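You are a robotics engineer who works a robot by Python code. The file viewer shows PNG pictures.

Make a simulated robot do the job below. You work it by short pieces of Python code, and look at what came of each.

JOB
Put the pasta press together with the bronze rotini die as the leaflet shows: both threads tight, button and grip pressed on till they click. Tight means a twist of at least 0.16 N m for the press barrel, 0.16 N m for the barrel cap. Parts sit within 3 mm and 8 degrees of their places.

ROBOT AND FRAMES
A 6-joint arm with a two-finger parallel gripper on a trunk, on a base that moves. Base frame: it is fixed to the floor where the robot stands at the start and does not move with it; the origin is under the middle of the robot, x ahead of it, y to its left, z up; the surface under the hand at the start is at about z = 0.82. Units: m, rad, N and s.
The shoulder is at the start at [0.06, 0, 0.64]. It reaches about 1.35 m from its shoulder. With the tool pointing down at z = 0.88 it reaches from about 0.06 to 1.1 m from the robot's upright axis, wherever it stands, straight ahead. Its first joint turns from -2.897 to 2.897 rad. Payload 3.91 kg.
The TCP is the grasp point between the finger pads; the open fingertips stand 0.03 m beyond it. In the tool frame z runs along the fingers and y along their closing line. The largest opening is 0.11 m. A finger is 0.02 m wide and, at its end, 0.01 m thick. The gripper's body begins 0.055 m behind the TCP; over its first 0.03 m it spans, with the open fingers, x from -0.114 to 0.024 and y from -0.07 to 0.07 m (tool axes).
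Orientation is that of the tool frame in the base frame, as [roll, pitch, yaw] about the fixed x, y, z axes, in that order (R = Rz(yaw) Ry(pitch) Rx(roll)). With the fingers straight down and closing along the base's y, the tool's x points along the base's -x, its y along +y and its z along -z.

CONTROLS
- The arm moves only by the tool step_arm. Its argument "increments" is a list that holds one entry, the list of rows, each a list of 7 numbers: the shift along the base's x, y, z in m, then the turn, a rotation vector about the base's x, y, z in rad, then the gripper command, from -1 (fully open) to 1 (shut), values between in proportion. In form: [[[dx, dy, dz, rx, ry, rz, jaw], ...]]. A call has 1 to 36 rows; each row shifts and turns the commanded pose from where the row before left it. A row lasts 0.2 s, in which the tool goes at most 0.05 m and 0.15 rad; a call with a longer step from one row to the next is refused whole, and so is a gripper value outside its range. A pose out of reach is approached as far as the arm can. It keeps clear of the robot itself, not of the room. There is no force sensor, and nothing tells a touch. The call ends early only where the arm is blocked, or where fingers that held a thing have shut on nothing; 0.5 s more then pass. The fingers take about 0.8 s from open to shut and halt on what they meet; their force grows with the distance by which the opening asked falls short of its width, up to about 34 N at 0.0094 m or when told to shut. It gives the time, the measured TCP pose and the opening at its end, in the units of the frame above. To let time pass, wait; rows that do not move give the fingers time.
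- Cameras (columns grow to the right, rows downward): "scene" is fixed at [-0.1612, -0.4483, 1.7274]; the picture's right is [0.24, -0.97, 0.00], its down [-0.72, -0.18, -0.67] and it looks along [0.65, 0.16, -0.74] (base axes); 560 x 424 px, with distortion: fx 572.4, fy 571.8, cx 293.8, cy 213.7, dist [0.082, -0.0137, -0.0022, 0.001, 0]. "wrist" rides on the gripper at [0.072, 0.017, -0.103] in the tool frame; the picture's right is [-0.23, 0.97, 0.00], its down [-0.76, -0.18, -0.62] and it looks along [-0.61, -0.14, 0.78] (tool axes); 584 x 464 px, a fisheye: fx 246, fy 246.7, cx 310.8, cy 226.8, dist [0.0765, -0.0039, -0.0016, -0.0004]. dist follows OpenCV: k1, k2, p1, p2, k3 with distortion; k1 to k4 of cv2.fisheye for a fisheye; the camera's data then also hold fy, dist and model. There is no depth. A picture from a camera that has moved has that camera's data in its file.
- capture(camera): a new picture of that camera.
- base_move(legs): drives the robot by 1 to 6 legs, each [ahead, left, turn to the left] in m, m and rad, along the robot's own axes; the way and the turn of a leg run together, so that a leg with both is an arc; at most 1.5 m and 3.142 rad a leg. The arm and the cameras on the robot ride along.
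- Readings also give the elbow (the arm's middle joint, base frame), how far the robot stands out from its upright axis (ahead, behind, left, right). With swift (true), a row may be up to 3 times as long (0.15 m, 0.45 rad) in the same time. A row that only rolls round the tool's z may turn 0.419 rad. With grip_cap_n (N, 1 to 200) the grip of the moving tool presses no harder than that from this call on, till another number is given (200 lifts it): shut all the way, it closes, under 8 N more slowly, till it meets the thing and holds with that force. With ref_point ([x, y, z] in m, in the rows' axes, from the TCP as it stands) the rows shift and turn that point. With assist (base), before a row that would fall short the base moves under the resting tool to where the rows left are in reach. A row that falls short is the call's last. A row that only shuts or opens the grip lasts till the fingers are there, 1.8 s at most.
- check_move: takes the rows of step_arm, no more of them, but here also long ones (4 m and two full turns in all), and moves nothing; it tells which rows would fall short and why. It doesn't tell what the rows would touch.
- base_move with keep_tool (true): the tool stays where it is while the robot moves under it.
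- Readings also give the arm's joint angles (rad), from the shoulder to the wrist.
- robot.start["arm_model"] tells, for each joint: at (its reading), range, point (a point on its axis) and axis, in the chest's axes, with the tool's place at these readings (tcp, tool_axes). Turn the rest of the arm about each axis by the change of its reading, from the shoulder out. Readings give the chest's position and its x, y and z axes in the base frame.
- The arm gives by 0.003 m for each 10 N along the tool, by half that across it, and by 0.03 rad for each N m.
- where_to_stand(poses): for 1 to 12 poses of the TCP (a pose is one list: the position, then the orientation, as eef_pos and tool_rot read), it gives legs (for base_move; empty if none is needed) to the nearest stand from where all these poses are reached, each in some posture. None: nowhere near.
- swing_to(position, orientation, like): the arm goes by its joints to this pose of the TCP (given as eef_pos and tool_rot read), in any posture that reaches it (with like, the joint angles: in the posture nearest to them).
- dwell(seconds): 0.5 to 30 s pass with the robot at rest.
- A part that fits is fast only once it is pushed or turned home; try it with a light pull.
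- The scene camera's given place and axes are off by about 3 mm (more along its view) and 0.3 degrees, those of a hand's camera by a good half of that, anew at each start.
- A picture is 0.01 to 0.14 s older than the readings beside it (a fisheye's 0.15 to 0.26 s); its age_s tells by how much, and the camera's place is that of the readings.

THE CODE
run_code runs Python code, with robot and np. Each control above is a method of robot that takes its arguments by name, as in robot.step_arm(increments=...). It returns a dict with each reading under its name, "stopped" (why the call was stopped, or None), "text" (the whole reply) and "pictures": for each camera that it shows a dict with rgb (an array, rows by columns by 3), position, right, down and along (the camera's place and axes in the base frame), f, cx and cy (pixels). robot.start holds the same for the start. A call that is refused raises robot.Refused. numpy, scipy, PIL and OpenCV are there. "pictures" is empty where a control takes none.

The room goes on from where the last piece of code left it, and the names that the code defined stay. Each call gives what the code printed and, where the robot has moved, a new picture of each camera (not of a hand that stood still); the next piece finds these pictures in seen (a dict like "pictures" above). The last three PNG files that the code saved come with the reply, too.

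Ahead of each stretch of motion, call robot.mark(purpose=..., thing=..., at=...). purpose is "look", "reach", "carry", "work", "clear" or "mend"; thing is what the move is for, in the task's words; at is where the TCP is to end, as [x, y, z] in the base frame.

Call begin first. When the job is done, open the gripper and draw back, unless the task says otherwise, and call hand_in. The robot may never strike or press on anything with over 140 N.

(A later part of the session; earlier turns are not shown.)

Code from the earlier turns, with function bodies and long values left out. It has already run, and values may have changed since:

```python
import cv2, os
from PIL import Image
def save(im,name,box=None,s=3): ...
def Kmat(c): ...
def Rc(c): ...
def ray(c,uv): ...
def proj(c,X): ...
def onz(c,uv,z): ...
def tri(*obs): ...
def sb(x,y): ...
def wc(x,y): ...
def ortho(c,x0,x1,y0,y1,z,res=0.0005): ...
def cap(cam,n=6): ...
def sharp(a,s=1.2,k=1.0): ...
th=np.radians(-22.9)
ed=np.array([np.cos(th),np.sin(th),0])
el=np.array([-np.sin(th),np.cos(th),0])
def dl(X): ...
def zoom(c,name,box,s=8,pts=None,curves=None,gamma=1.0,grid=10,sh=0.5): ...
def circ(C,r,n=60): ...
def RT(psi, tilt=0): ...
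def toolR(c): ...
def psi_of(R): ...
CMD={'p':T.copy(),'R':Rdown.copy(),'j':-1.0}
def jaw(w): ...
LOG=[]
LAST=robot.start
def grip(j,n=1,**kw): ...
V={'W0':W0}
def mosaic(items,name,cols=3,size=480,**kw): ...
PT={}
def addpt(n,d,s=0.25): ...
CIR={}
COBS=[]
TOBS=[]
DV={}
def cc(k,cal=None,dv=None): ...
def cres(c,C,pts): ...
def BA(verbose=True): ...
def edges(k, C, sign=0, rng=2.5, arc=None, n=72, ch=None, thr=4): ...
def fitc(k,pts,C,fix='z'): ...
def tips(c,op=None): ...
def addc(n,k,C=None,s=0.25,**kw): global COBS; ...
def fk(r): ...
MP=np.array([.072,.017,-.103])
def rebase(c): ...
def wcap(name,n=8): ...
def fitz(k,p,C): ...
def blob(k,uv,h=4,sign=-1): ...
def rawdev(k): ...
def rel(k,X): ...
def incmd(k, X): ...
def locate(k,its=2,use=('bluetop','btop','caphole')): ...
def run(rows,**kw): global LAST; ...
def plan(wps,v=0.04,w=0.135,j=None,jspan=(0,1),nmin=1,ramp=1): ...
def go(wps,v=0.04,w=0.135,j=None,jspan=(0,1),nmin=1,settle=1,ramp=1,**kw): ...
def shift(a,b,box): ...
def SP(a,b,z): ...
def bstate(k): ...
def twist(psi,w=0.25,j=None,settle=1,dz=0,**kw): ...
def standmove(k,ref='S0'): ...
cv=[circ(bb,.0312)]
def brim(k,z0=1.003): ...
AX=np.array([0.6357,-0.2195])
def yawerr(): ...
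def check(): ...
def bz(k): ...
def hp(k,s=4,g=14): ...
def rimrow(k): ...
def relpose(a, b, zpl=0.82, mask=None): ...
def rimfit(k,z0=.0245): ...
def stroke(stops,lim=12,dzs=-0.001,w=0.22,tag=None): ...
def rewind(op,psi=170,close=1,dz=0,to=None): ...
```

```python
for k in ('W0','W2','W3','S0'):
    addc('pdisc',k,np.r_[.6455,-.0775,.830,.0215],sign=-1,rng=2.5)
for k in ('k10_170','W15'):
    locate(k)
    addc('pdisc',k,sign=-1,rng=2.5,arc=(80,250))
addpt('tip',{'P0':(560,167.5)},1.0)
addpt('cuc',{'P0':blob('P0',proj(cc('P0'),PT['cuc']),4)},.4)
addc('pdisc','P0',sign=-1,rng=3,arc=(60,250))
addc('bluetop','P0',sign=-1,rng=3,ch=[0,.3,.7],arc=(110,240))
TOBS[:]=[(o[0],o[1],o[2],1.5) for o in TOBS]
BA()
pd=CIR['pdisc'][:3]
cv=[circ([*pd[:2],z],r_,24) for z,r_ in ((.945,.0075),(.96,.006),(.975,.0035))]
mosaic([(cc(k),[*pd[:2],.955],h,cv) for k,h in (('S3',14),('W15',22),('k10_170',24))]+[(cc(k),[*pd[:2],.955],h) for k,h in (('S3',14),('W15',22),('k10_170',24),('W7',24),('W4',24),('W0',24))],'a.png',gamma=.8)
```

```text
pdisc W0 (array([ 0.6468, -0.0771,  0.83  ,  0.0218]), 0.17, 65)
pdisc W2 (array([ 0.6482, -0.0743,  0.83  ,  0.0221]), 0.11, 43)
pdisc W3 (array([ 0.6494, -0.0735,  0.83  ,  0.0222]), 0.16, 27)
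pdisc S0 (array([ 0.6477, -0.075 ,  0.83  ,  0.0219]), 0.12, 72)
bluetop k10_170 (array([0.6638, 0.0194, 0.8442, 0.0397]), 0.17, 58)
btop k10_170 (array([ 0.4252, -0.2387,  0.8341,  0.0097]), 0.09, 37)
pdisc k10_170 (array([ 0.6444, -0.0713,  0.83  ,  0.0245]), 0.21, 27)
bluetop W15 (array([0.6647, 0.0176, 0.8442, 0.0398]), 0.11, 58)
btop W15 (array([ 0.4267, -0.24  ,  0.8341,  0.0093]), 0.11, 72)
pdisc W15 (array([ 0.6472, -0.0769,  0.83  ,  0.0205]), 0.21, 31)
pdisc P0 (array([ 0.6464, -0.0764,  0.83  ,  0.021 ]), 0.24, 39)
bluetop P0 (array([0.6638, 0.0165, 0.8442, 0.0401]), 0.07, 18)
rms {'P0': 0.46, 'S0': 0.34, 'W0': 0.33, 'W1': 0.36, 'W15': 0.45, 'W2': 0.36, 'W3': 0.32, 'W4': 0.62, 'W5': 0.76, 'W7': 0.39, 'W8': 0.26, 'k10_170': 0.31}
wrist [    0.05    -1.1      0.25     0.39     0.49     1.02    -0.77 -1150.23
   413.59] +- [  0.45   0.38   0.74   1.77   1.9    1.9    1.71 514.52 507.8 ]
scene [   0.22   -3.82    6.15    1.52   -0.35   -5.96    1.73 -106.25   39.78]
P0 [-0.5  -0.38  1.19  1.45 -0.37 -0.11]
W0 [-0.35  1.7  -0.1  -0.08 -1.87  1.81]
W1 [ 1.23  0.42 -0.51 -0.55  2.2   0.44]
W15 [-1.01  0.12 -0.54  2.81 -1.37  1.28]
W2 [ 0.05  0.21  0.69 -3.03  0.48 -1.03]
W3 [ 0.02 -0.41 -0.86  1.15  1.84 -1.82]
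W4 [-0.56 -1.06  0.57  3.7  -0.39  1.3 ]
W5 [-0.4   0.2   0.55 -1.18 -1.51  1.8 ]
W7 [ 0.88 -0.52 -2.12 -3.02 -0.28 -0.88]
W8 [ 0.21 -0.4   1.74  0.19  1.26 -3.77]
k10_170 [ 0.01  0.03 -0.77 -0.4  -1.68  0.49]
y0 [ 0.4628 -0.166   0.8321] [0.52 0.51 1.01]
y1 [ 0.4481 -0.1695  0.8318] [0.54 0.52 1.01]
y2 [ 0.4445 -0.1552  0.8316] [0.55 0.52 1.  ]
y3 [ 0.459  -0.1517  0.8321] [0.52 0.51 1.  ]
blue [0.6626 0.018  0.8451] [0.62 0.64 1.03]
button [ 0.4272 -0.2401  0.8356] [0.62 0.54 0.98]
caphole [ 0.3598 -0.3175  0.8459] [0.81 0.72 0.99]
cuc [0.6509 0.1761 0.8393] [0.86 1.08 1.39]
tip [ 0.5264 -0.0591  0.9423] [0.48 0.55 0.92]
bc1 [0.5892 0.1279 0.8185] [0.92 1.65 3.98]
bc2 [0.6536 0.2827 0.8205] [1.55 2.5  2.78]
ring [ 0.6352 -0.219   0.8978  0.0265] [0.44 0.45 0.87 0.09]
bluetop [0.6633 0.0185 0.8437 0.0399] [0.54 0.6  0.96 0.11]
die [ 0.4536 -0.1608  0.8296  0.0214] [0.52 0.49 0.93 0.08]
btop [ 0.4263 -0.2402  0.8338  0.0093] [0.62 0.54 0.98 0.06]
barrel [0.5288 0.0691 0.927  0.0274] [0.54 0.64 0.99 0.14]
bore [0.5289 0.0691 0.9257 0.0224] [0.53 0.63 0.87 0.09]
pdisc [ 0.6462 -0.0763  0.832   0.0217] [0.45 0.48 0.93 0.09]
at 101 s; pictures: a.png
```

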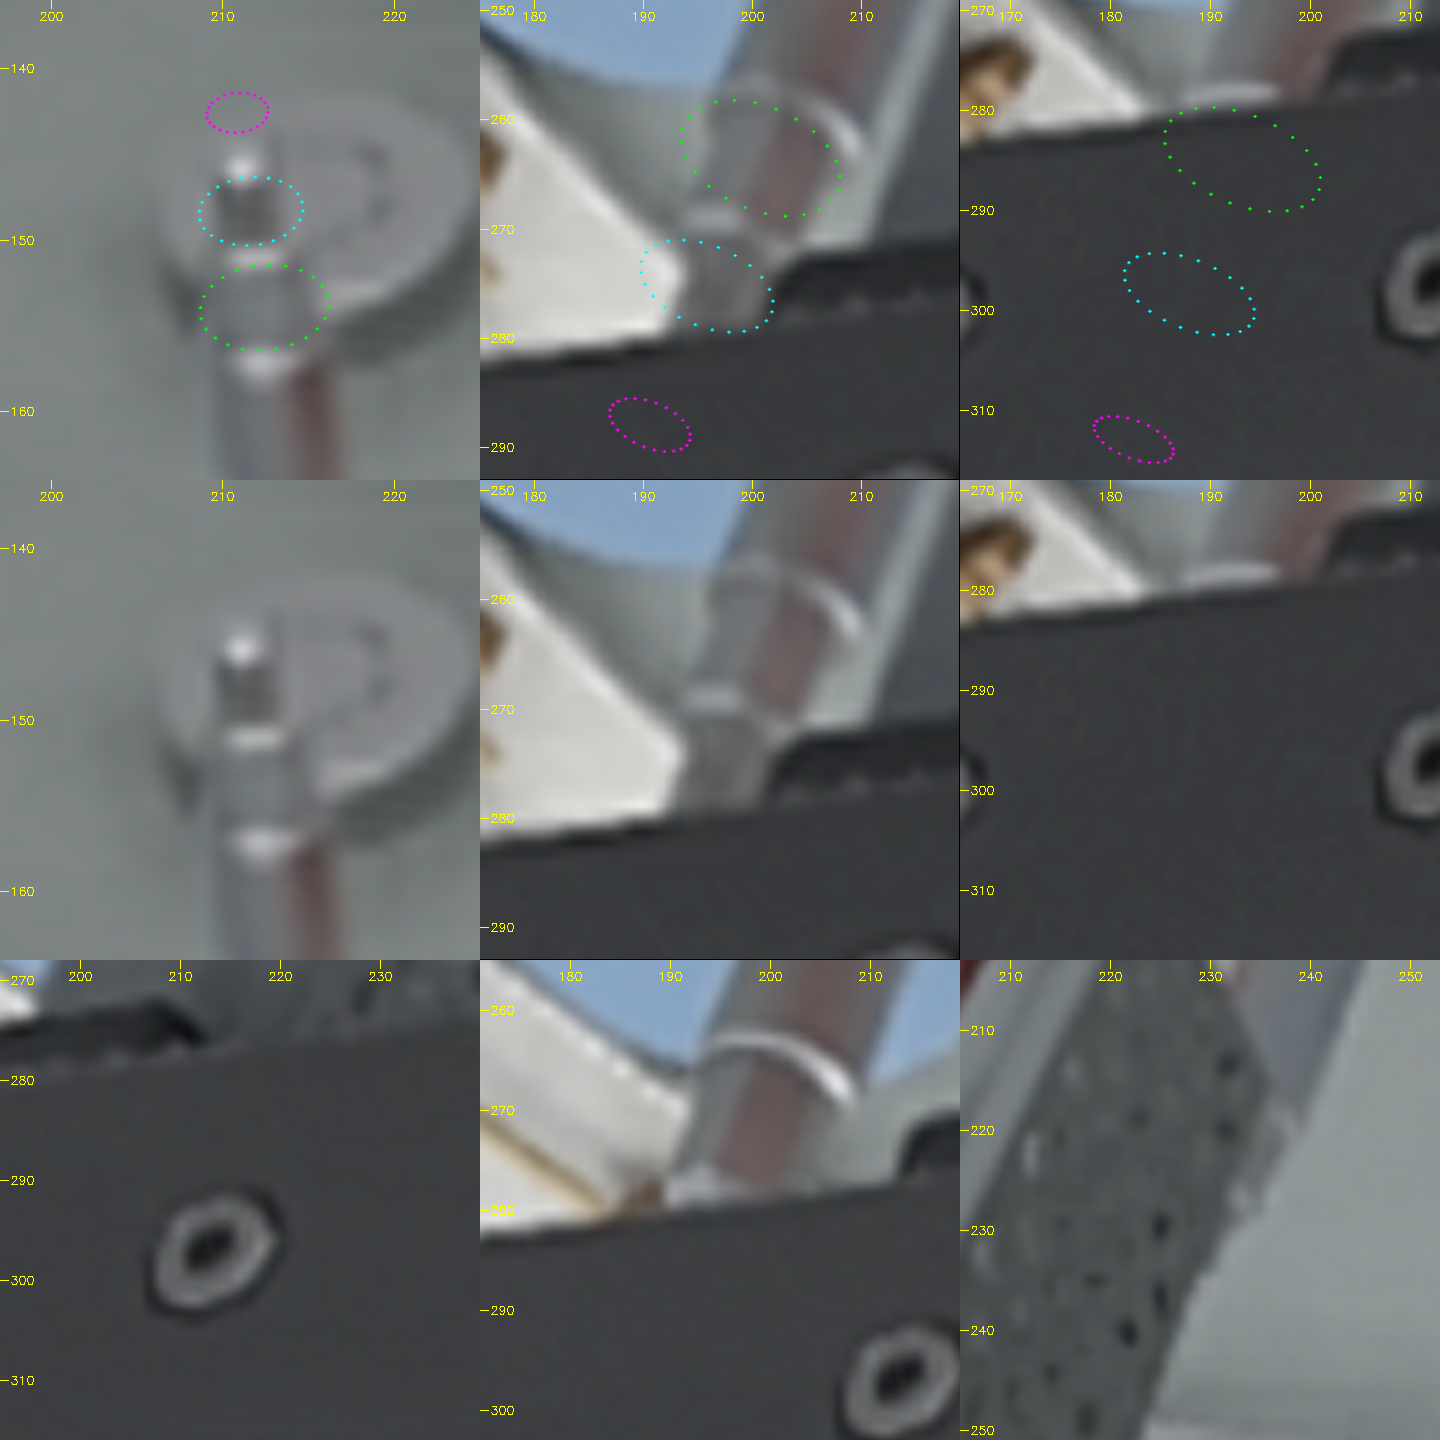

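```python
robot.mark(purpose='clear',thing='press barrel',at=[*AX,1.04])
grip(jaw(0.072))
robot.mark(purpose='reach',thing='piston',at=[0.6464,-0.076,0.94])
go([((*AX,1.025),RT(66)),((0.637,-0.205,1.048),RT(72)),((0.644,-0.11,1.045),RT(86)),((0.6464,-0.076,1.012),RT(90))],v=0.032,j=jaw(0.05),jspan=(.5,1),settle=2)
wcap('W25');V['S15']=cap('scene');c=cc('W25')
cv=[circ([*pd[:2],z],r_,24) for z,r_ in ((.832,.0217),(.943,.0075),(.969,.0035))]
mosaic([(c,[*pd[:2],.92],60,cv),(c,[*pd[:2],.955],24)],'a.png',cols=2,size=720,gamma=.8)
```

```text
t 101.9 cmd [ 0.6357 -0.2195  0.9713] psi 62 e [ 0.2 -0.5 -0.6] [ 0.  -0.6 -0.1] rot [ 2.1 -0.6  7.2] [ 3.9 -0.7  4.2] fk [-2.8 -0.7  1.8] [ 1.7 -2.4  6.4] open 0.0719 q7 -1.056 chest [0.0031, -0.0008]
t 104.8 cmd [ 0.6464 -0.076   1.012 ] psi 90 e [-1.  -0.9 -1.1] [-1.3 -0.9 -0.7] rot [-3.1 -2.5 -2.7] [-4.9 -4.  -3.5] fk [-2.5 -0.6  1.1] [-3.6 -6.5 -2.6] open 0.0502 q7 -1.297 chest [0.003, -0.0003]
at 105 s; pictures: scene, wrist, a.png
```

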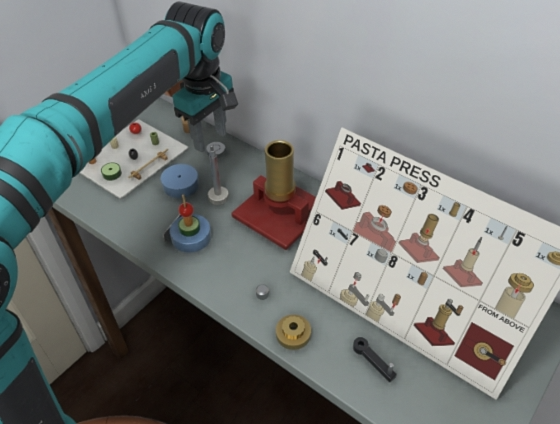

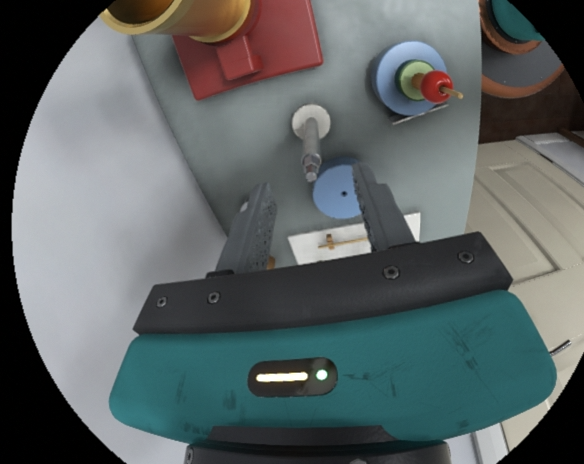

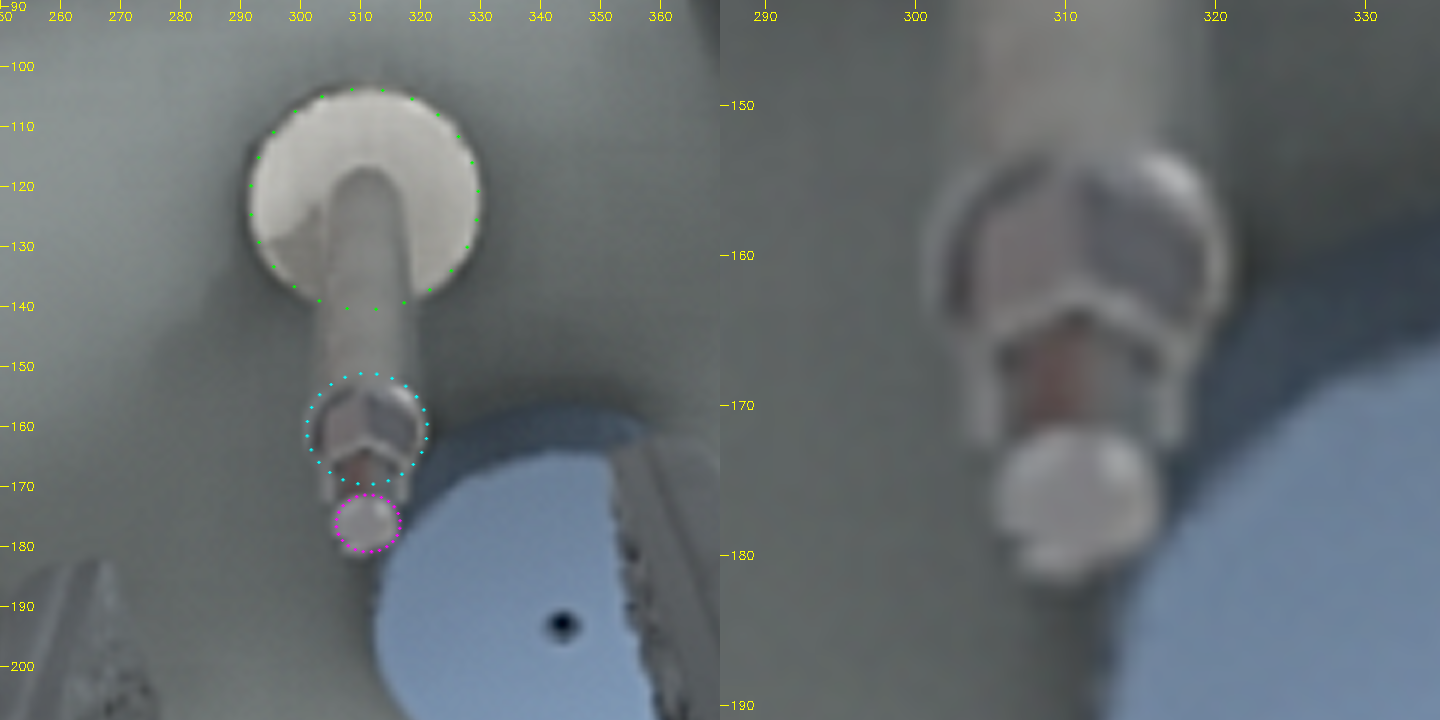

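```python
def ort(k,C,h=0.02,size=480,gamma=.6,pts=None,gain=1):
    # top view in the table frame: up = toward wall, left = left
    c=cc(k);a=np.linspace(h,-h,size);A,B=np.meshgrid(a,a,indexing='ij')
    X=np.array(C)+A[...,None]*ed+B[...,None]*el
    p=proj(c,X.reshape(-1,3)).reshape(size,size,2).astype(np.float32)
    im=cv2.remap(c['rgbf'],p[...,0],p[...,1],cv2.INTER_CUBIC);im=(255*np.clip(gain*im/255,0,1)**gamma).astype(np.uint8)
    if pts is not None:
        for q in np.atleast_2d(pts):
            d=q-C;cv2.circle(im,(int((h-d@el)/(2*h)*size),int((h-d@ed)/(2*h)*size)),2,(0,255,0),-1)
    cv2.drawMarker(im,(size//2,size//2),(255,255,0),0,8,1)
    return im
V['S16']=cap('scene',20)
hub=onz(cc('S16'),(360.6,343.1),.831);print(hub,tri((cc('S16'),(360.6,343.1)),(cc('W4'),(578,101))))
def hexv(C,r,a): t=np.radians(a+60*np.arange(6))+th;return np.array(C)+np.c_[r*np.cos(t),r*np.sin(t),0*t]
pin=onz(c,(310.7,176.4),.969);print(pin)
Image.fromarray(np.hstack([ort('S16',hub,.016,gain=2),ort('W4',hub,.016,gain=2),ort('W25',np.r_[pin[:2],.957],.012,gamma=1,gain=1.6,pts=hexv(np.r_[pin[:2],.957],.006,17))])).save('a.png')
p=edges('W25',CIR['pdisc'],sign=-1,arc=(40,320));print(fitc('W25',p,CIR['pdisc']))
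for uv in [(310.7,161.9),(303.4,165.6),(318.3,165.9),(303.4,172.5),(318,172.8)]:
    d=onz(c,uv,.957)-pin;print(np.degrees(np.arctan2(d@el,d@ed))%60,np.linalg.norm(d[:2]))
```

```text
[ 0.3641 -0.4381  0.831 ] (array([ 0.3637, -0.4383,  0.832 ]), [array([ 0.2, -0. ]), array([-0.1,  0.2])])
[ 0.6466 -0.0764  0.969 ]
(array([ 0.6464, -0.0758,  0.832 ,  0.0219]), 0.15, 57)
16.45061343567194 0.005126168584568389
21.777373482935552 0.005550477617489385
8.544957002993186 0.005718260339788916
16.987540365048666 0.005906283393400252
15.0955789740365 0.006102495148461882
at 105 s; pictures: a.png
```

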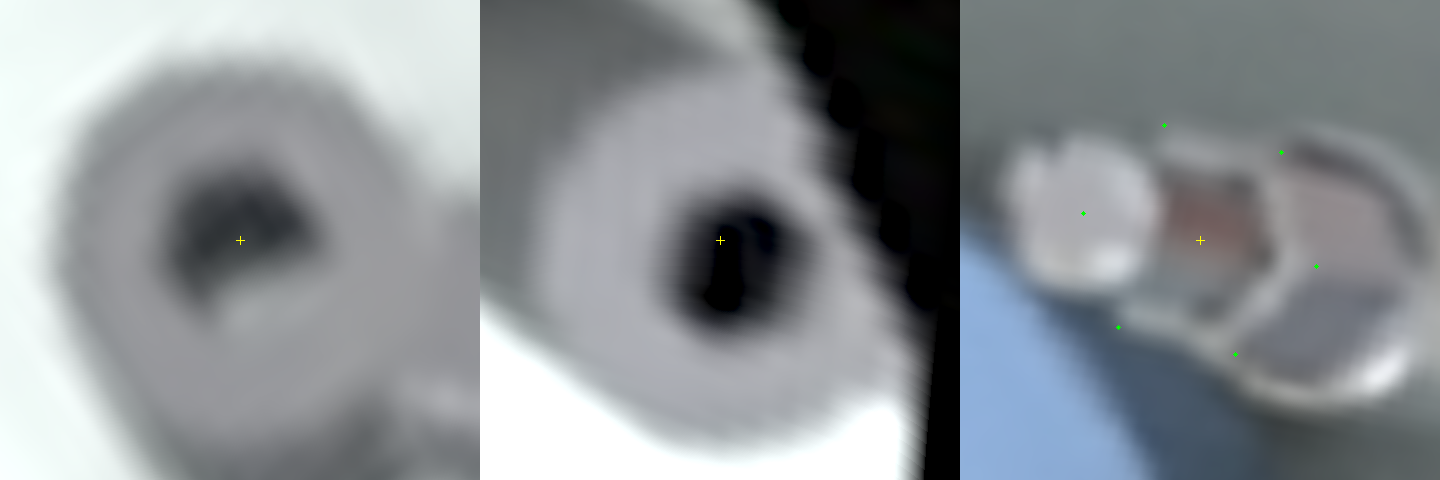

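```python
R=RT(90)
go([((0.6464,-0.0764,0.948),R)],v=0.018,j=jaw(0.028),settle=0)
grip(1,3)
wcap('W26');c=cc('W26')
def pstate(k,dz=-.116):
    c=cc(k);C=np.r_[c['tcp']+[0,0,dz],.0219];p=edges(k,C,sign=-1,arc=(60,300),rng=3);D=fitc(k,p,C);print('disc in tool',rel(k,D[0][:3]),D);return p
p=pstate('W26')
cv=[circ([*CMD['p'][:2],z],r_,24) for z,r_ in ((.832,.0217),(.943,.0075),(.969,.0035))]
mosaic([(c,(312,175),75,cv),(c,[*pd[:2],.957],30)],'a.png',cols=2,size=720,gamma=.8)
```

```text
t 106.3 cmd [ 0.6464 -0.0764  0.948 ] psi 90 e [1.  0.2 0. ] [-0.2 -0.1  0.9] rot [-3.6  2.2 -1.7] [-2.   0.4 -3.5] fk [-1.9 -0.2  0.6] [-3.  -1.6 -2.3] open 0.028 q7 -1.297 chest [0.003, -0.0002]
t 107.2 cmd [ 0.6464 -0.0764  0.948 ] psi 90 e [ 0.9 -0.3  0.5] [-0.2 -0.6  1.4] rot [-3.   3.2 -1.7] [-1.2  2.2 -3.5] fk [-2.2 -0.2  1.7] [-2.7  0.4 -2.3] open 0.0144 q7 -1.297 chest [0.003, -0.0003]
disc in tool [-0.0001  0.0006  0.116 ] (array([ 0.6459, -0.076 ,  0.832 ,  0.0218]), 0.18, 49)
at 107 s; pictures: scene, wrist, a.png
```

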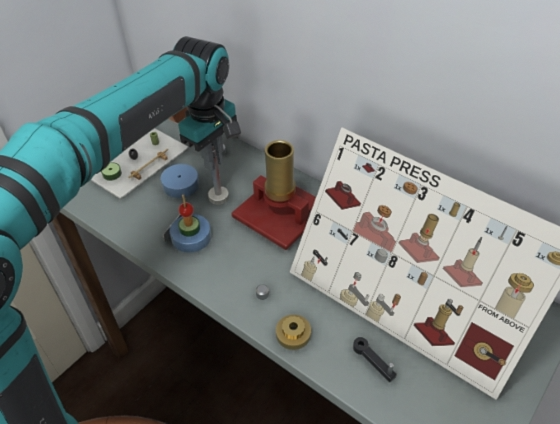

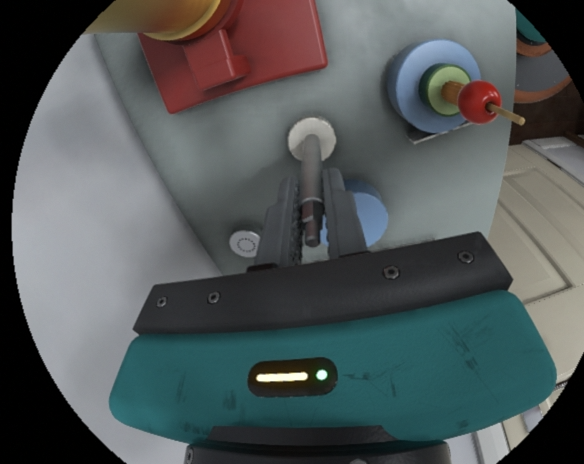

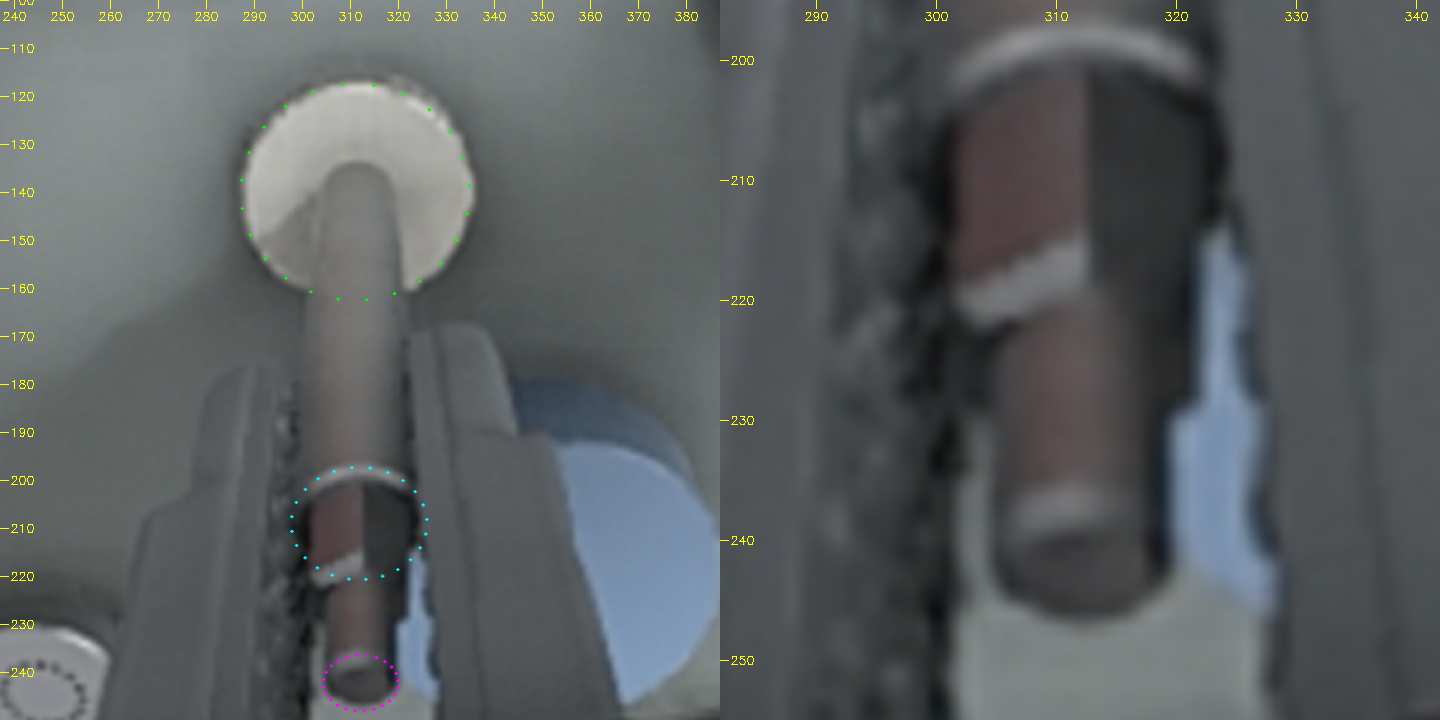

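```python
robot.mark(purpose='carry',thing='piston',at=[*AX,1.037])
R=RT(75)
go([((0.6464,-0.078,1.03),RT(88)),((0.6445,-0.11,1.13),RT(83)),((0.639,-0.18,1.152),RT(77)),((*AX,1.135),R)],v=0.032,ramp=3,settle=2)
wcap('W27');V['S17']=cap('scene');c=cc('W27');pstate('W27')
C=np.r_[AX,.997,.0272];p=edges('W27',C,rng=3,arc=(50,310));print(fitc('W27',p,C),fitc('W27',p,C,'r'))
C=np.r_[AX,.9957,.0224];q=edges('S16',C,sign=1);print(fitc('S16',q,C))
cv=[circ([*AX,.997],.0272),circ([*AX,1.135-.116],.0219)]
mosaic([(c,(312,135),45,cv,p),(cc('S17'),(280,140),22,cv)],'a.png',cols=2,size=720,gamma=.8)
```

```text
t 110.8 cmd [ 0.6357 -0.2195  1.135 ] psi 75 e [ 1.4 -1.5 -1.6] [-0.5 -0.8  0.4] rot [1.4 3.2 4. ] [1.4 3.5 3.3] fk [-2.1 -1.7  0.1] [1.8 3.1 2.8] open 0.0144 q7 -1.279 chest [0.0032, -0.0009]
disc in tool [0.0014 0.0006 0.116 ] (array([ 0.6343, -0.2203,  1.019 ,  0.0222]), 0.57, 41)
(array([ 0.6363, -0.2199,  0.997 ,  0.026 ]), 0.45, 40) (array([ 0.639 , -0.2177,  0.9857,  0.0272]), 0.45, 40)
(array([ 0.6379, -0.2185,  0.9957,  0.0223]), 0.16, 72)
at 111 s; pictures: scene, wrist, a.png
```

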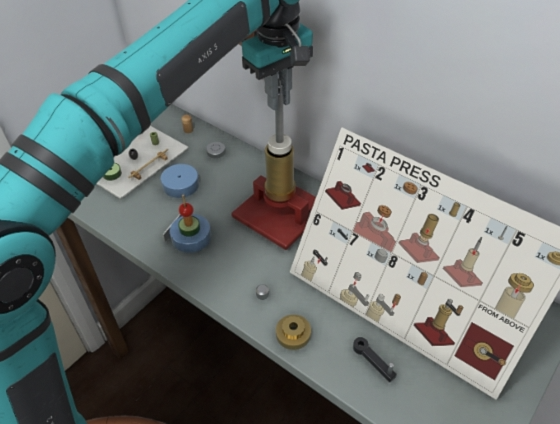

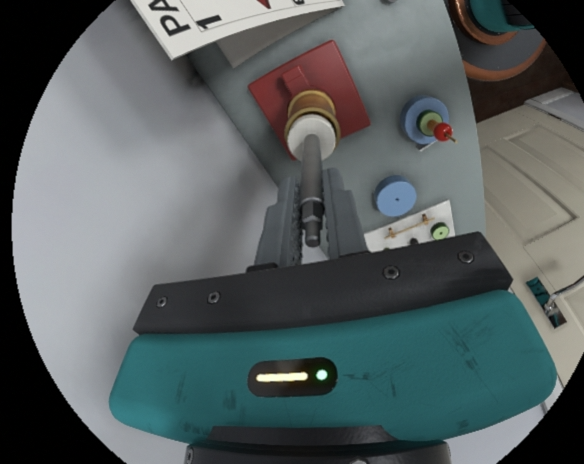

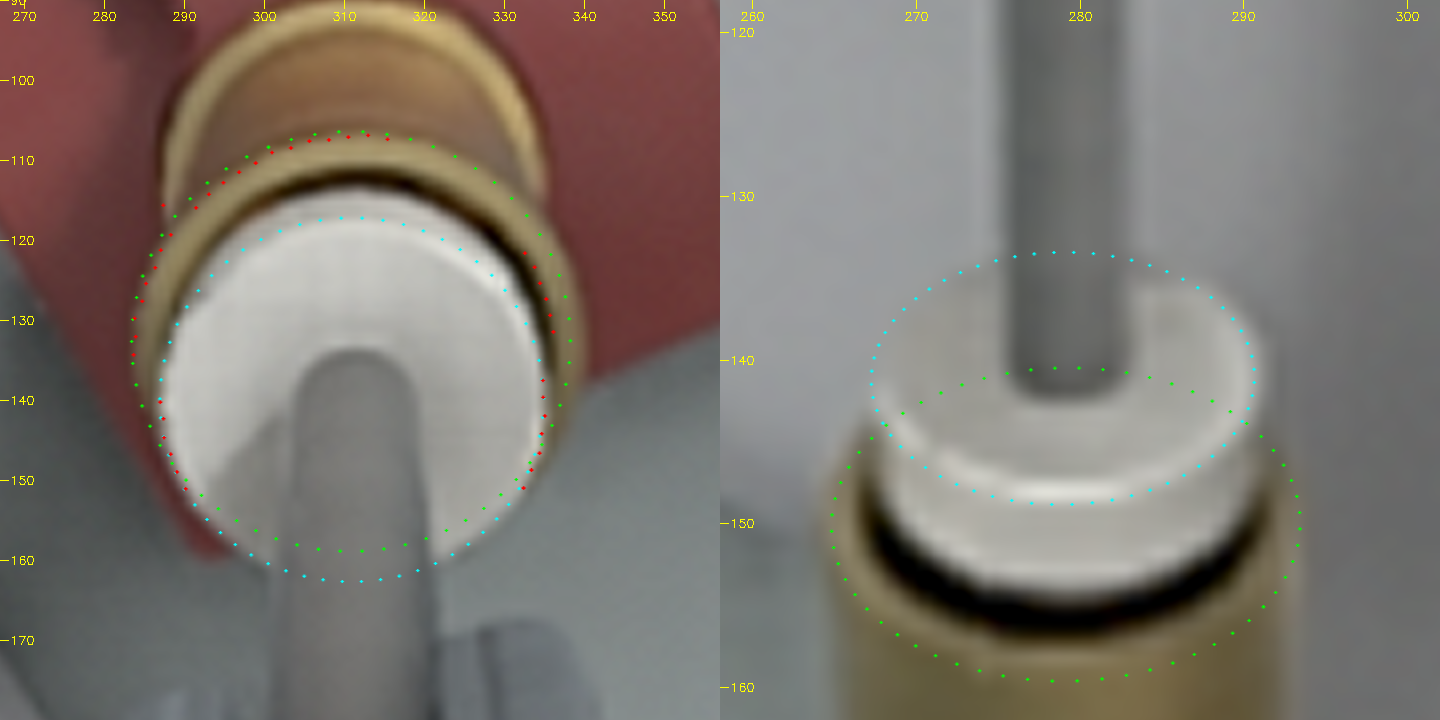

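```python
k='W27'
addc('rimo',k,np.r_[AX+[-.001,.001],.997,.0275],sign=-1,ch=[0,1,-1],rng=2.5,arc=(60,125,240,290))
addc('rimi','S16',np.r_[AX,.998,.0224],sign=1,rng=2)
for k2 in ('S16',):addc('rimo',k2,np.r_[AX,.999,.0275],sign=-1,ch=[1,0,-1],rng=2,arc=(-80,80))
addc('rimi',k,np.r_[AX+[-.001,.001],.9965,.0228],sign=1,ch=[1,0,-1],rng=1.5,arc=(130,230))
addc('bluetop',k,sign=-1,rng=3,ch=[0,.3,.7]);addpt('blue',{k:blob(k,proj(cc(k),PT['blue']),4)},.3);addpt('cuc',{k:blob(k,proj(cc(k),PT['cuc']),3)},.4)
addc('hd',k,np.r_[AX,1.019,.0219],sign=-1,ch=[0,0,1],rng=2,arc=(35,90,270,325))
addc('hd','S17',np.r_[AX,1.019,.0219],sign=-1,rng=1.5,arc=(90,320))
BA(False);print(DV[k])
mosaic([(cc(k),h,s_,[circ(CIR[n][:3],CIR[n][3]) for n in ('rimo','rimi','hd')],np.concatenate([o[2] for o in COBS if o[0]==k and o[1] in('rimo','rimi','hd')])) for k,h,s_ in (('W27',(312,135),36),('S16',(280,148),18),('S17',(280,145),18))],'a.png',gamma=.8)
```

```text
rimo W27 (array([ 0.6357, -0.218 ,  0.997 ,  0.0277]), 0.11, 24)
rimi S16 (array([ 0.6354, -0.2193,  0.998 ,  0.0222]), 0.16, 72)
rimo S16 (array([ 0.638 , -0.2183,  0.997 ,  0.0275]), 0.03, 33)
rimi W27 (array([ 0.6321, -0.22  ,  0.998 ,  0.0199]), 0.18, 14)
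bluetop W27 (array([0.6639, 0.0182, 0.8437, 0.04  ]), 0.1, 72)
hd W27 (array([ 0.6357, -0.2193,  1.019 ,  0.0219]), 0.12, 24)
hd S17 (array([ 0.6361, -0.2197,  1.019 ,  0.0223]), 0.09, 45)
rms {'P0': 0.46, 'S0': 0.34, 'S16': 0.21, 'S17': 0.18, 'W0': 0.33, 'W1': 0.36, 'W15': 0.45, 'W2': 0.36, 'W27': 0.39, 'W3': 0.32, 'W4': 0.61, 'W5': 0.76, 'W7': 0.39, 'W8': 0.26, 'k10_170': 0.31}
wrist [    0.03    -1.21     0.26     0.25     0.58     0.91    -0.79 -1210.16
   406.14] +- [  0.45   0.36   0.74   1.74   1.89   1.88   1.68 510.34 503.39]
scene [   0.03   -3.6     6.98    1.79   -0.44   -6.32    1.92 -152.31   45.64]
ring [ 0.6353 -0.2189  0.8978  0.0265] [0.42 0.43 0.86 0.08]
bluetop [0.6633 0.0185 0.8437 0.0399] [0.53 0.59 0.96 0.11]
die [ 0.4537 -0.1607  0.8297  0.0214] [0.5  0.48 0.92 0.08]
btop [ 0.4264 -0.2401  0.8339  0.0093] [0.61 0.52 0.97 0.06]
barrel [0.5288 0.069  0.927  0.0274] [0.54 0.63 0.99 0.14]
bore [0.5289 0.0691 0.9257 0.0224] [0.53 0.63 0.87 0.09]
pdisc [ 0.6462 -0.0763  0.832   0.0217] [0.44 0.47 0.93 0.09]
rimo [ 0.6351 -0.2188  0.9993  0.0275] [0.96 0.62 1.55 0.24]
rimi [ 0.6339 -0.2193  0.9992  0.022 ] [0.87 0.57 1.3  0.27]
hd [ 0.6356 -0.2197  1.0192  0.022 ] [0.98 0.62 1.37 0.17]
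[ 0.     -0.0005  0.0004  0.0009  0.0009  0.0013]
at 111 s; pictures: a.png
```

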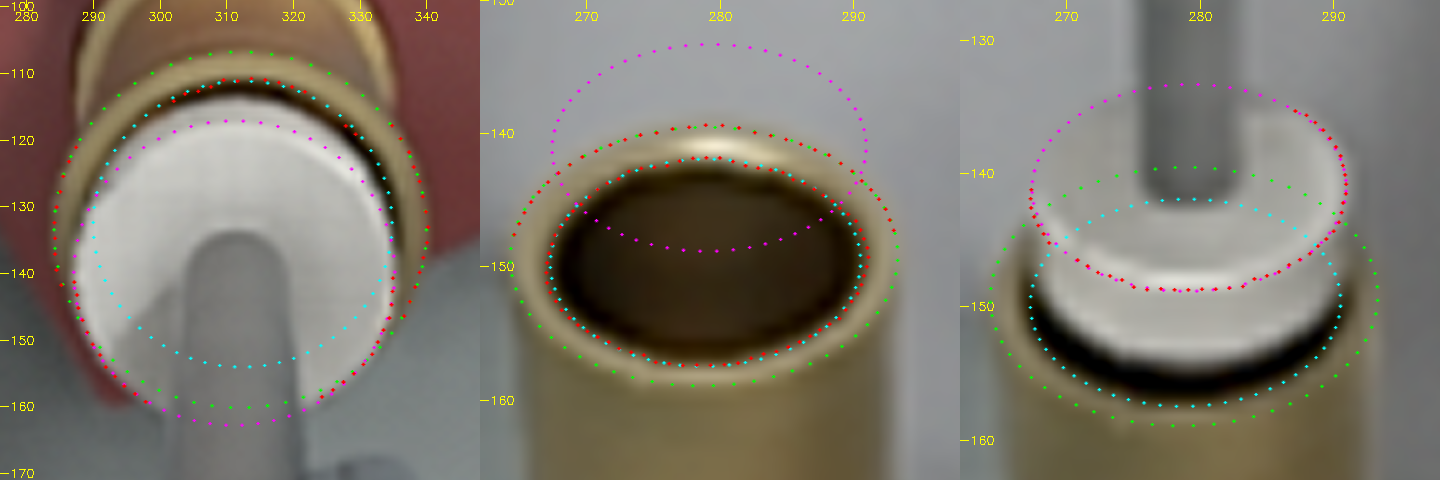

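```python
A2=np.array([0.6350,-0.2186])
def zerr(): l=LOG[-1];return ((l['p']+l['cam']-l['R']@MP)/2-l['cp'])[2]
go([((*A2,1.131),R),((*A2,1.118),R)],v=0.006,settle=0)
if zerr()<0.002:
    go([((*A2,1.045),R)],v=0.014,settle=0)
    if zerr()<0.002:
        go([((*A2,1.0355),R)],v=0.004,settle=1)
wcap('W28');V['S18']=cap('scene');print(shift('W27','W28',(300,194,325,250)))
mosaic([(cc('W28'),(312,185),80),(cc('S18'),(280,140),30)],'a.png',cols=2,size=720,gamma=.8)
```

```text
t 111.9 cmd [ 0.635  -0.2186  1.118 ] psi 75 e [ 0.3 -1.8 -1.2] [-0.3  0.6  1.1] rot [-1.2  4.   3.9] [1.4 3.5 3.3] fk [-3.1 -1.1  1.1] [-0.1  3.8  1.6] open 0.0144 q7 -1.276 chest [0.0032, -0.0009]
t 113.7 cmd [ 0.635  -0.2186  1.045 ] psi 75 e [ 0.5 -0.2 -1.9] [ 1.2 -0.1 -1.6] rot [1.3 5.4 3.4] [2.6 5.  3.3] fk [-1.7 -1.   0.1] [1.8 3.1 1.8] open 0.0144 q7 -1.276 chest [0.0032, -0.0009]
t 114.7 cmd [ 0.635  -0.2186  1.0355] psi 75 e [0.  0.2 1.1] [0.4 0.1 2.7] rot [-0.8  1.1  3.3] [-1.2  1.7  4.3] fk [-2.6  0.1  4. ] [-1.7 -0.3  3.9] open 0.0144 q7 -1.276 chest [0.0028, -0.0007]
(array([0.  , 0.09]), 0.94)
at 115 s; pictures: scene, wrist, a.png
```

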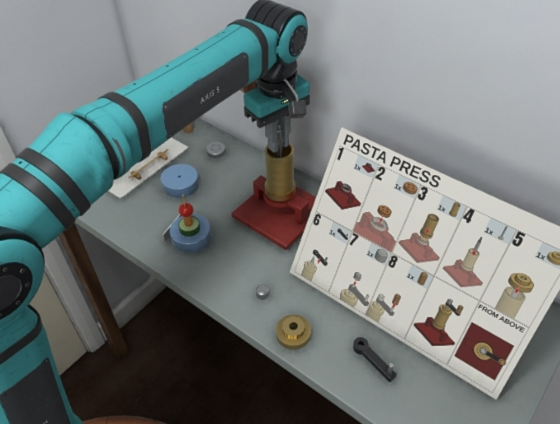

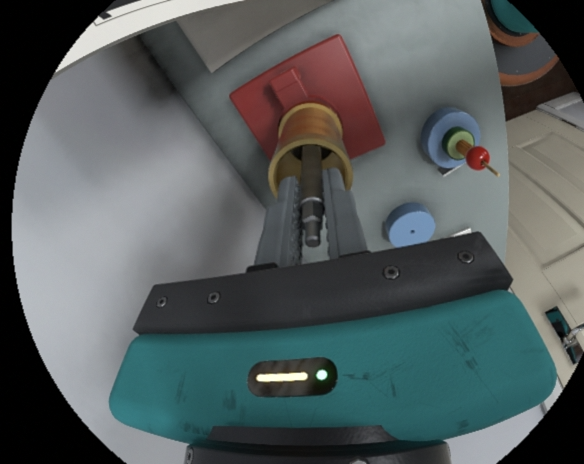

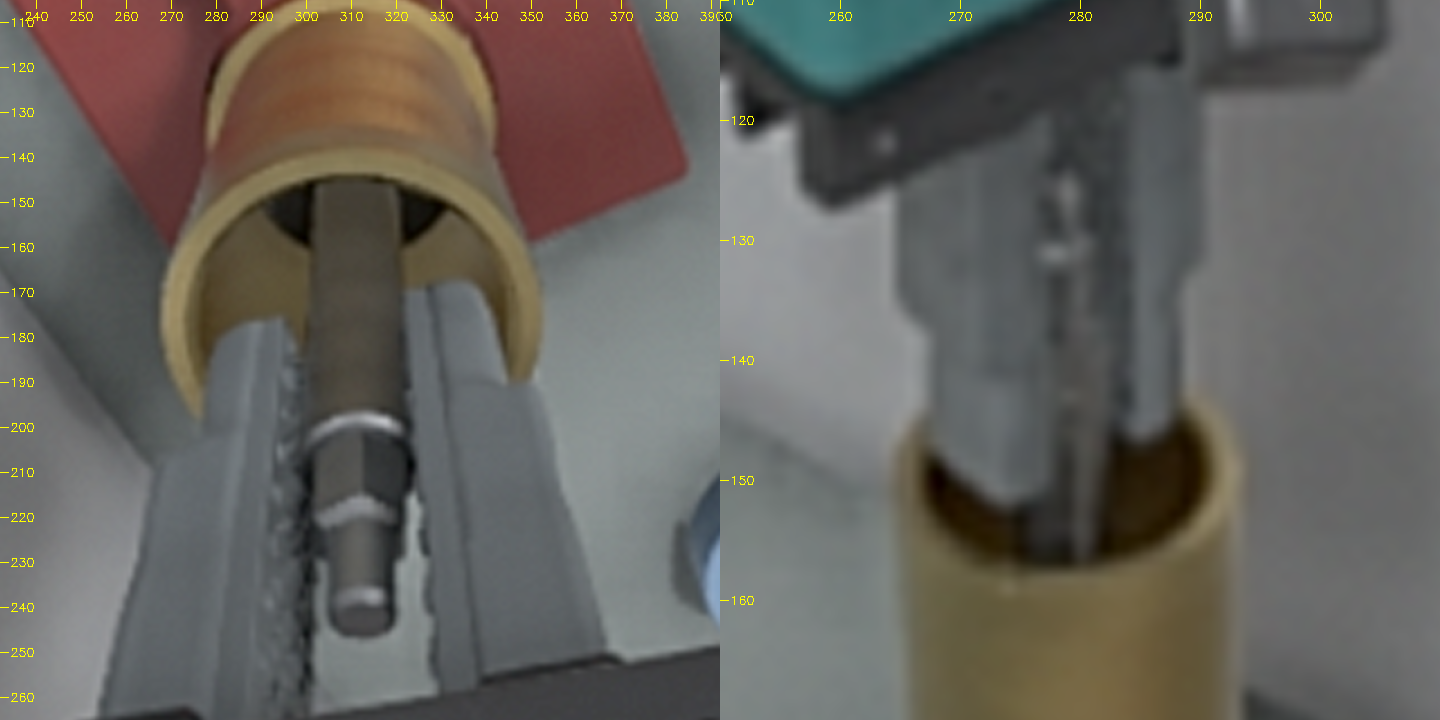

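```python
def DL(d,l,z): return d*ed+l*el+np.array([0,0,z])
robot.mark(purpose='clear',thing='piston',at=[*A2,1.105])
grip(jaw(0.04))
go([((*A2,1.105),RT(82))],v=0.025,j=jaw(0.06),settle=1);wcap('W29');V['S19']=cap('scene')
ch=PT['caphole'].copy()
robot.mark(purpose='reach',thing='barrel cap',at=[ch[0],ch[1],0.865])
go([(DL(0.58,0.03,1.105),RT(100)),(DL(0.48,-0.07,1.03),RT(125)),((ch[0],ch[1],0.915),RT(140))],j=jaw(0.066),settle=2)
wcap('W30');V['S20']=cap('scene');c=cc('W30')
cv=[circ(ch,.008),circ(ch,.021),circ([*ch[:2],.833],.032),circ([*ch[:2],.818],.032)]
cv2=[circ([*A2,z],r_,24) for z,r_ in ((.999,.0275),(1.033,.0072),(1.059,.0035))]
mosaic([(c,ch,55,cv),(cc('W29'),[*A2,1.025],45,cv2),(cc('S20'),[*A2,1.025],24,cv2)],'a.png',cols=3,size=500,gamma=.8)
```

```text
t 115.3 cmd [ 0.635  -0.2186  1.0355] psi 75 e [-0.1 -0.6 -0.4] [-1.4 -0.2  1. ] rot [-0.2  3.4  2.3] [0.  3.3 4.3] fk [-2.1 -0.   1.1] [-2.  -1.   3.9] open 0.0405 q7 -1.276 chest [0.0031, -0.0008]
t 116.6 cmd [ 0.635  -0.2186  1.105 ] psi 82 e [ 0.6  0.4 -1.8] [-0.2  0.1 -0.2] rot [ 3.6  3.1 -1.8] [ 4.4  1.5 -3.9] fk [-2.7 -0.3  0.4] [ 2.8  0.4 -3.2] open 0.0602 q7 -1.393 chest [0.0031, -0.0008]
t 120.0 cmd [ 0.36   -0.3173  0.915 ] psi 140 e [ 0.6  0.9 -1. ] [ 0.1 -0.9 -0.7] rot [-1.5  1.5 -1.3] [-1.5 -1.4 -3.2] fk [-1.3 -0.3  0.7] [-0.5 -1.9 -1.6] open 0.0664 q7 -2.855 chest [0.0015, -0.0006]
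Traceback (most recent call last):
  File "code55", line 12, in <module>
    mosaic([(c,ch,55,cv),(cc('W29'),[*A2,1.025],45,cv2),(cc('S20'),[*A2,1.025],24,cv2)],'a.png',cols=3,size=500,gamma=.8)
    ~~~~~~^^^^^^^^^^^^^^^^^^^^^^^^^^^^^^^^^^^^^^^^^^^^^^^^^^^^^^^^^^^^^^^^^^^^^^^^^^^^^^^^^^^^^^^^^^^^^^^^^^^^^^^^^^^^^^^
  File "code8", line 9, in mosaic
    a=zoom(c,None,(x-h,y-h,x+h,y+h),size/(2*h),curves=it[3] if len(it)>3 else None,pts=it[4] if len(it)>4 else None,**kw)
  File "code4", line 6, in zoom
    a=sharp(a,1.0,sh)
  File "code3", line 10, in sharp
    a=a.astype(np.float32); return np.clip(a+k*(a-cv2.GaussianBlur(a,(0,0),s)),0,255).astype(np.uint8)
                                                  ^^^^^^^^^^^^^^^^
AttributeError: 'list' object has no attribute 'GaussianBlur'
at 120 s; pictures: scene, wrist
```

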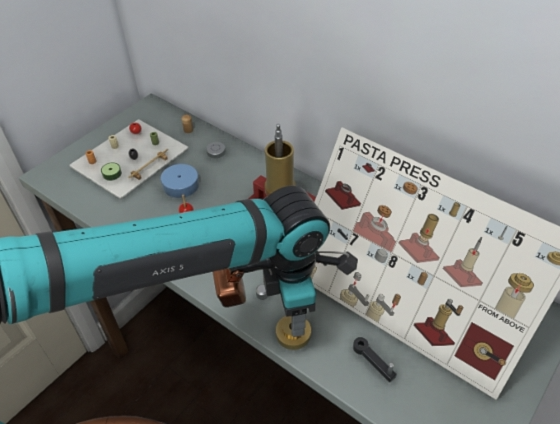

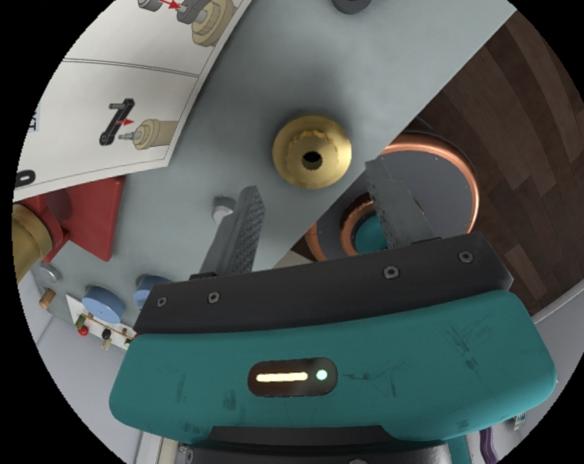

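```python
cvb=cv2
import cv2
mosaic([(c,ch,55,cv),(cc('W29'),[*A2,1.025],45,cvb),(cc('S20'),[*A2,1.025],24,cvb),(cc('W2'),ch-[0,0,.012],50,cv),(cc('W4'),ch-[0,0,.012],32,cv),(cc('S0'),ch-[0,0,.012],24,cv)],'a.png',cols=3,size=500,gamma=.8)
zoom(c,'b.png',(80,0,260,170),6)
C=np.r_[ch,.0082];p=edges('W30',C,sign=1,rng=4);print(fitc('W30',p,C))
C=np.r_[ch[:2],.832,.032];p=edges('W30',C,sign=-1,ch=[1,0,-1],rng=4,arc=(-100,100));print(fitc('W30',p,C))
```

```text
(array([ 0.3597, -0.3178,  0.846 ,  0.0077]), 0.13, 72)
(array([ 0.3595, -0.3174,  0.832 ,  0.0317]), 0.04, 41)
at 120 s; pictures: a.png, b.png
```

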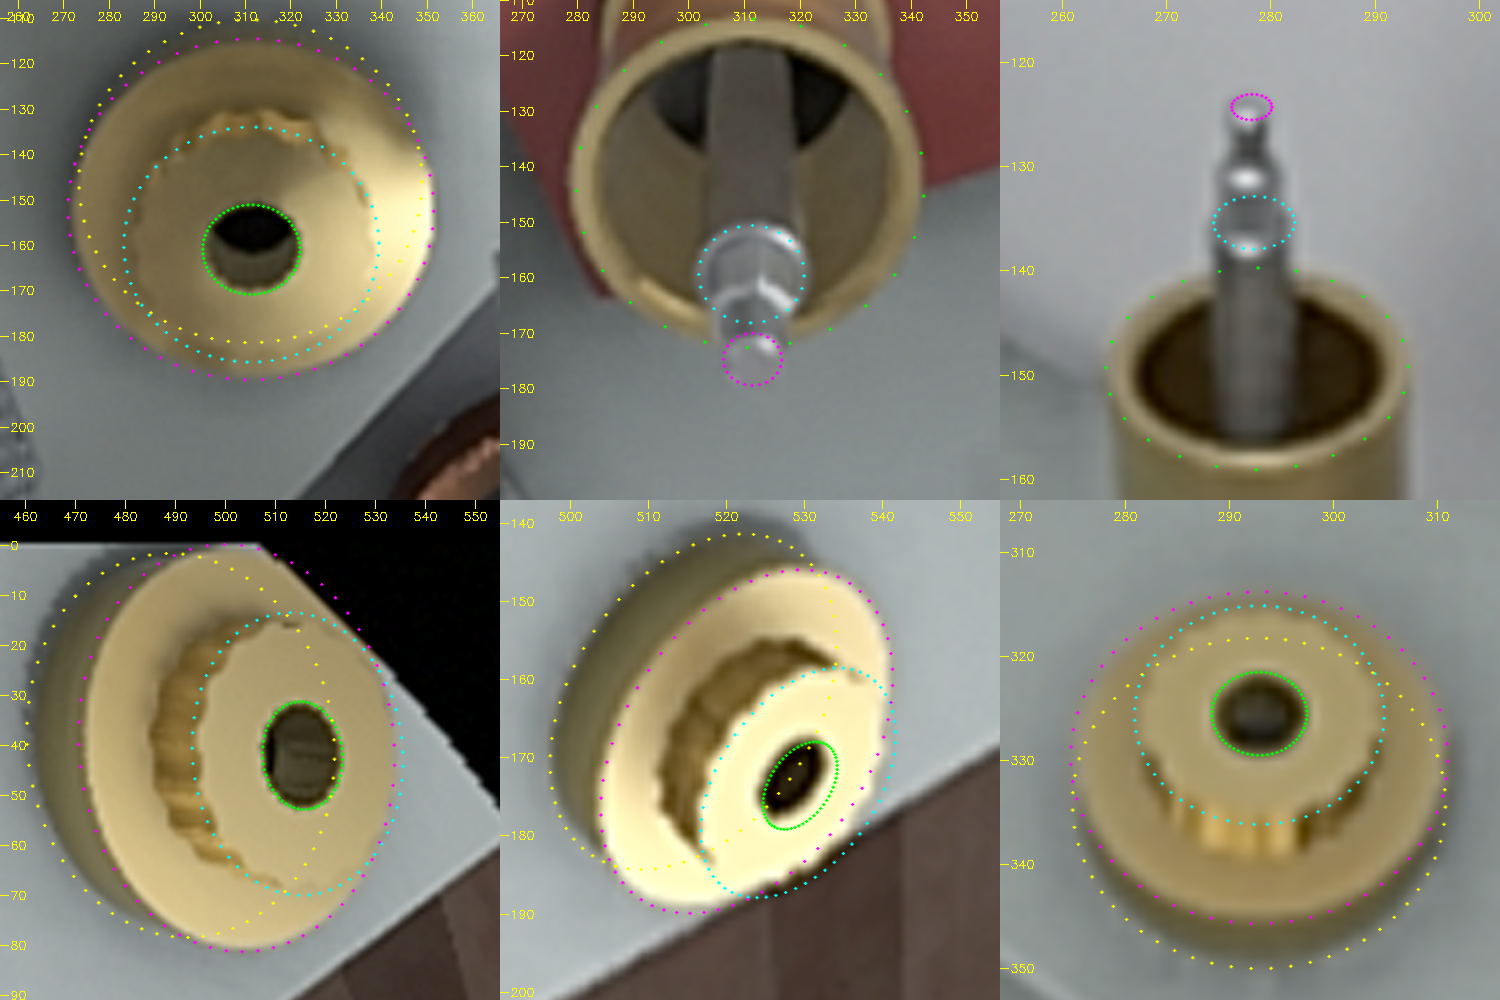

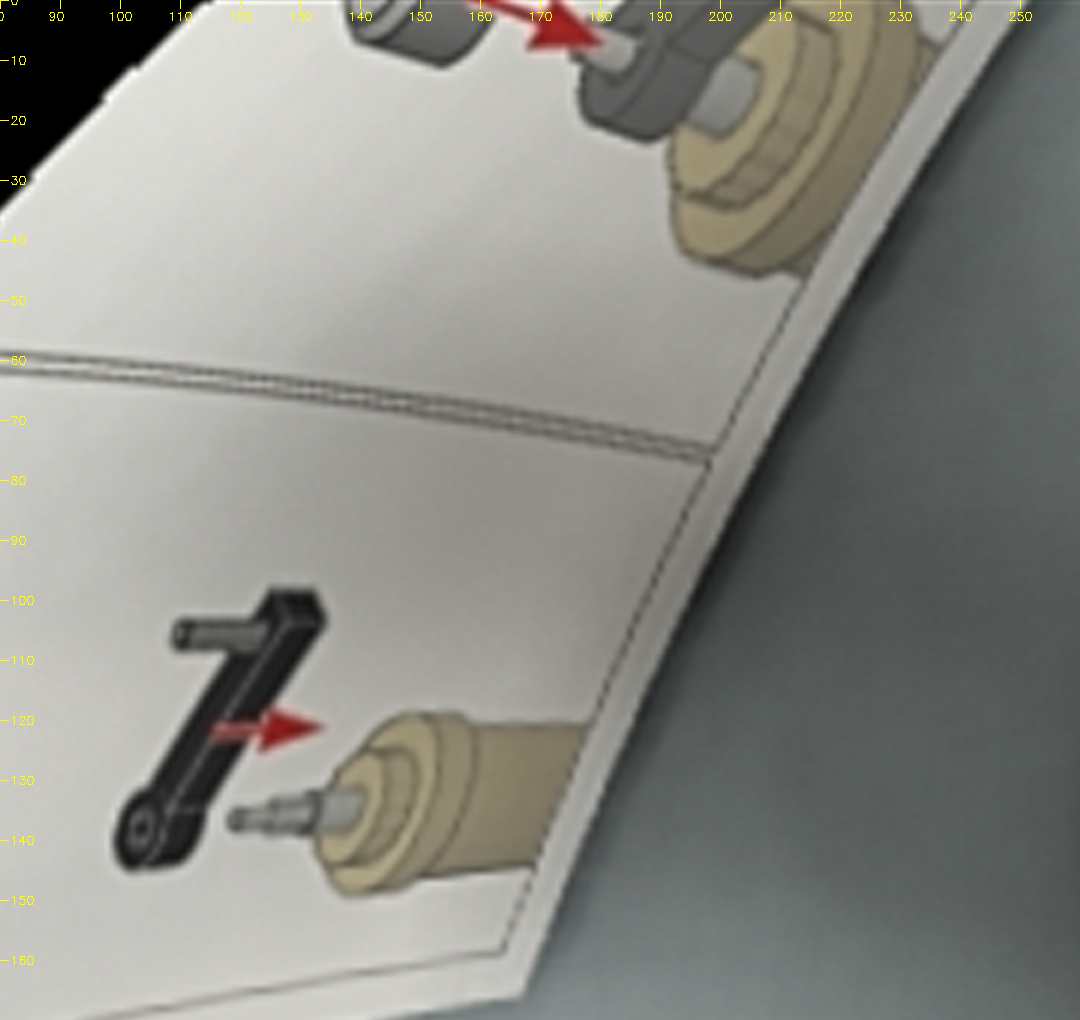

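```python
R=RT(140)
go([((0.3599,-0.3181,0.8650),R)],v=0.016,j=jaw(0.056),settle=0)
grip(1,3)
wcap('W31');c=cc('W31')
def cstate(k):
    c=cc(k);C=np.r_[c['tcp']+[0,0,-.019],.0077];p=edges(k,C,sign=1,rng=4);D=fitc(k,p,C);print('hole in tool',rel(k,D[0][:3]),D)
    C=np.r_[c['tcp']+[0,0,-.032],.0317];p=edges(k,C,sign=-1,ch=[1,0,-1],rng=4,arc=(-50,40));D=fitc(k,p,C,'zr');print('skirt in tool',rel(k,D[0][:3]),D)
cstate('W31')
def capc(c): t=c['tcp'];return [circ(t-[0,0,.019],.0077),circ(t-[0,0,.032],.0317),circ(t-[0,0,.047],.0317)]
mosaic([(c,(312,185),65,capc(c))],'a.png',cols=1,size=800,gamma=.8)
```

```text
t 121.3 cmd [ 0.3599 -0.3181  0.865 ] psi 140 e [ 0.8 -0.7 -0.6] [ 0.6 -0.6  0.4] rot [-1.4  2.1  0.3] [-0.3  0.5 -3.2] fk [-0.9 -1.1  1.8] [ 0.3 -1.2 -1.6] open 0.0563 q7 -2.857 chest [0.0015, -0.0007]
t 122.3 cmd [ 0.3599 -0.3181  0.865 ] psi 140 e [ 0.6 -0.6 -0.7] [ 0.4 -0.5  0.3] rot [-0.5  0.9  0.2] [ 0.3 -0.5 -3.2] fk [-1.1 -1.3  1.9] [ 0.6 -3.3 -2.2] open 0.0392 q7 -2.859 chest [0.0015, -0.0004]
hole in tool [-0.0017  0.0002  0.019 ] (array([ 0.359 , -0.3167,  0.846 ,  0.0077]), 0.16, 72)
skirt in tool [-0.0013  0.0003  0.032 ] (array([ 0.3591, -0.3171,  0.833 ,  0.0317]), 0.07, 17)
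at 122 s; pictures: scene, wrist, a.png
```

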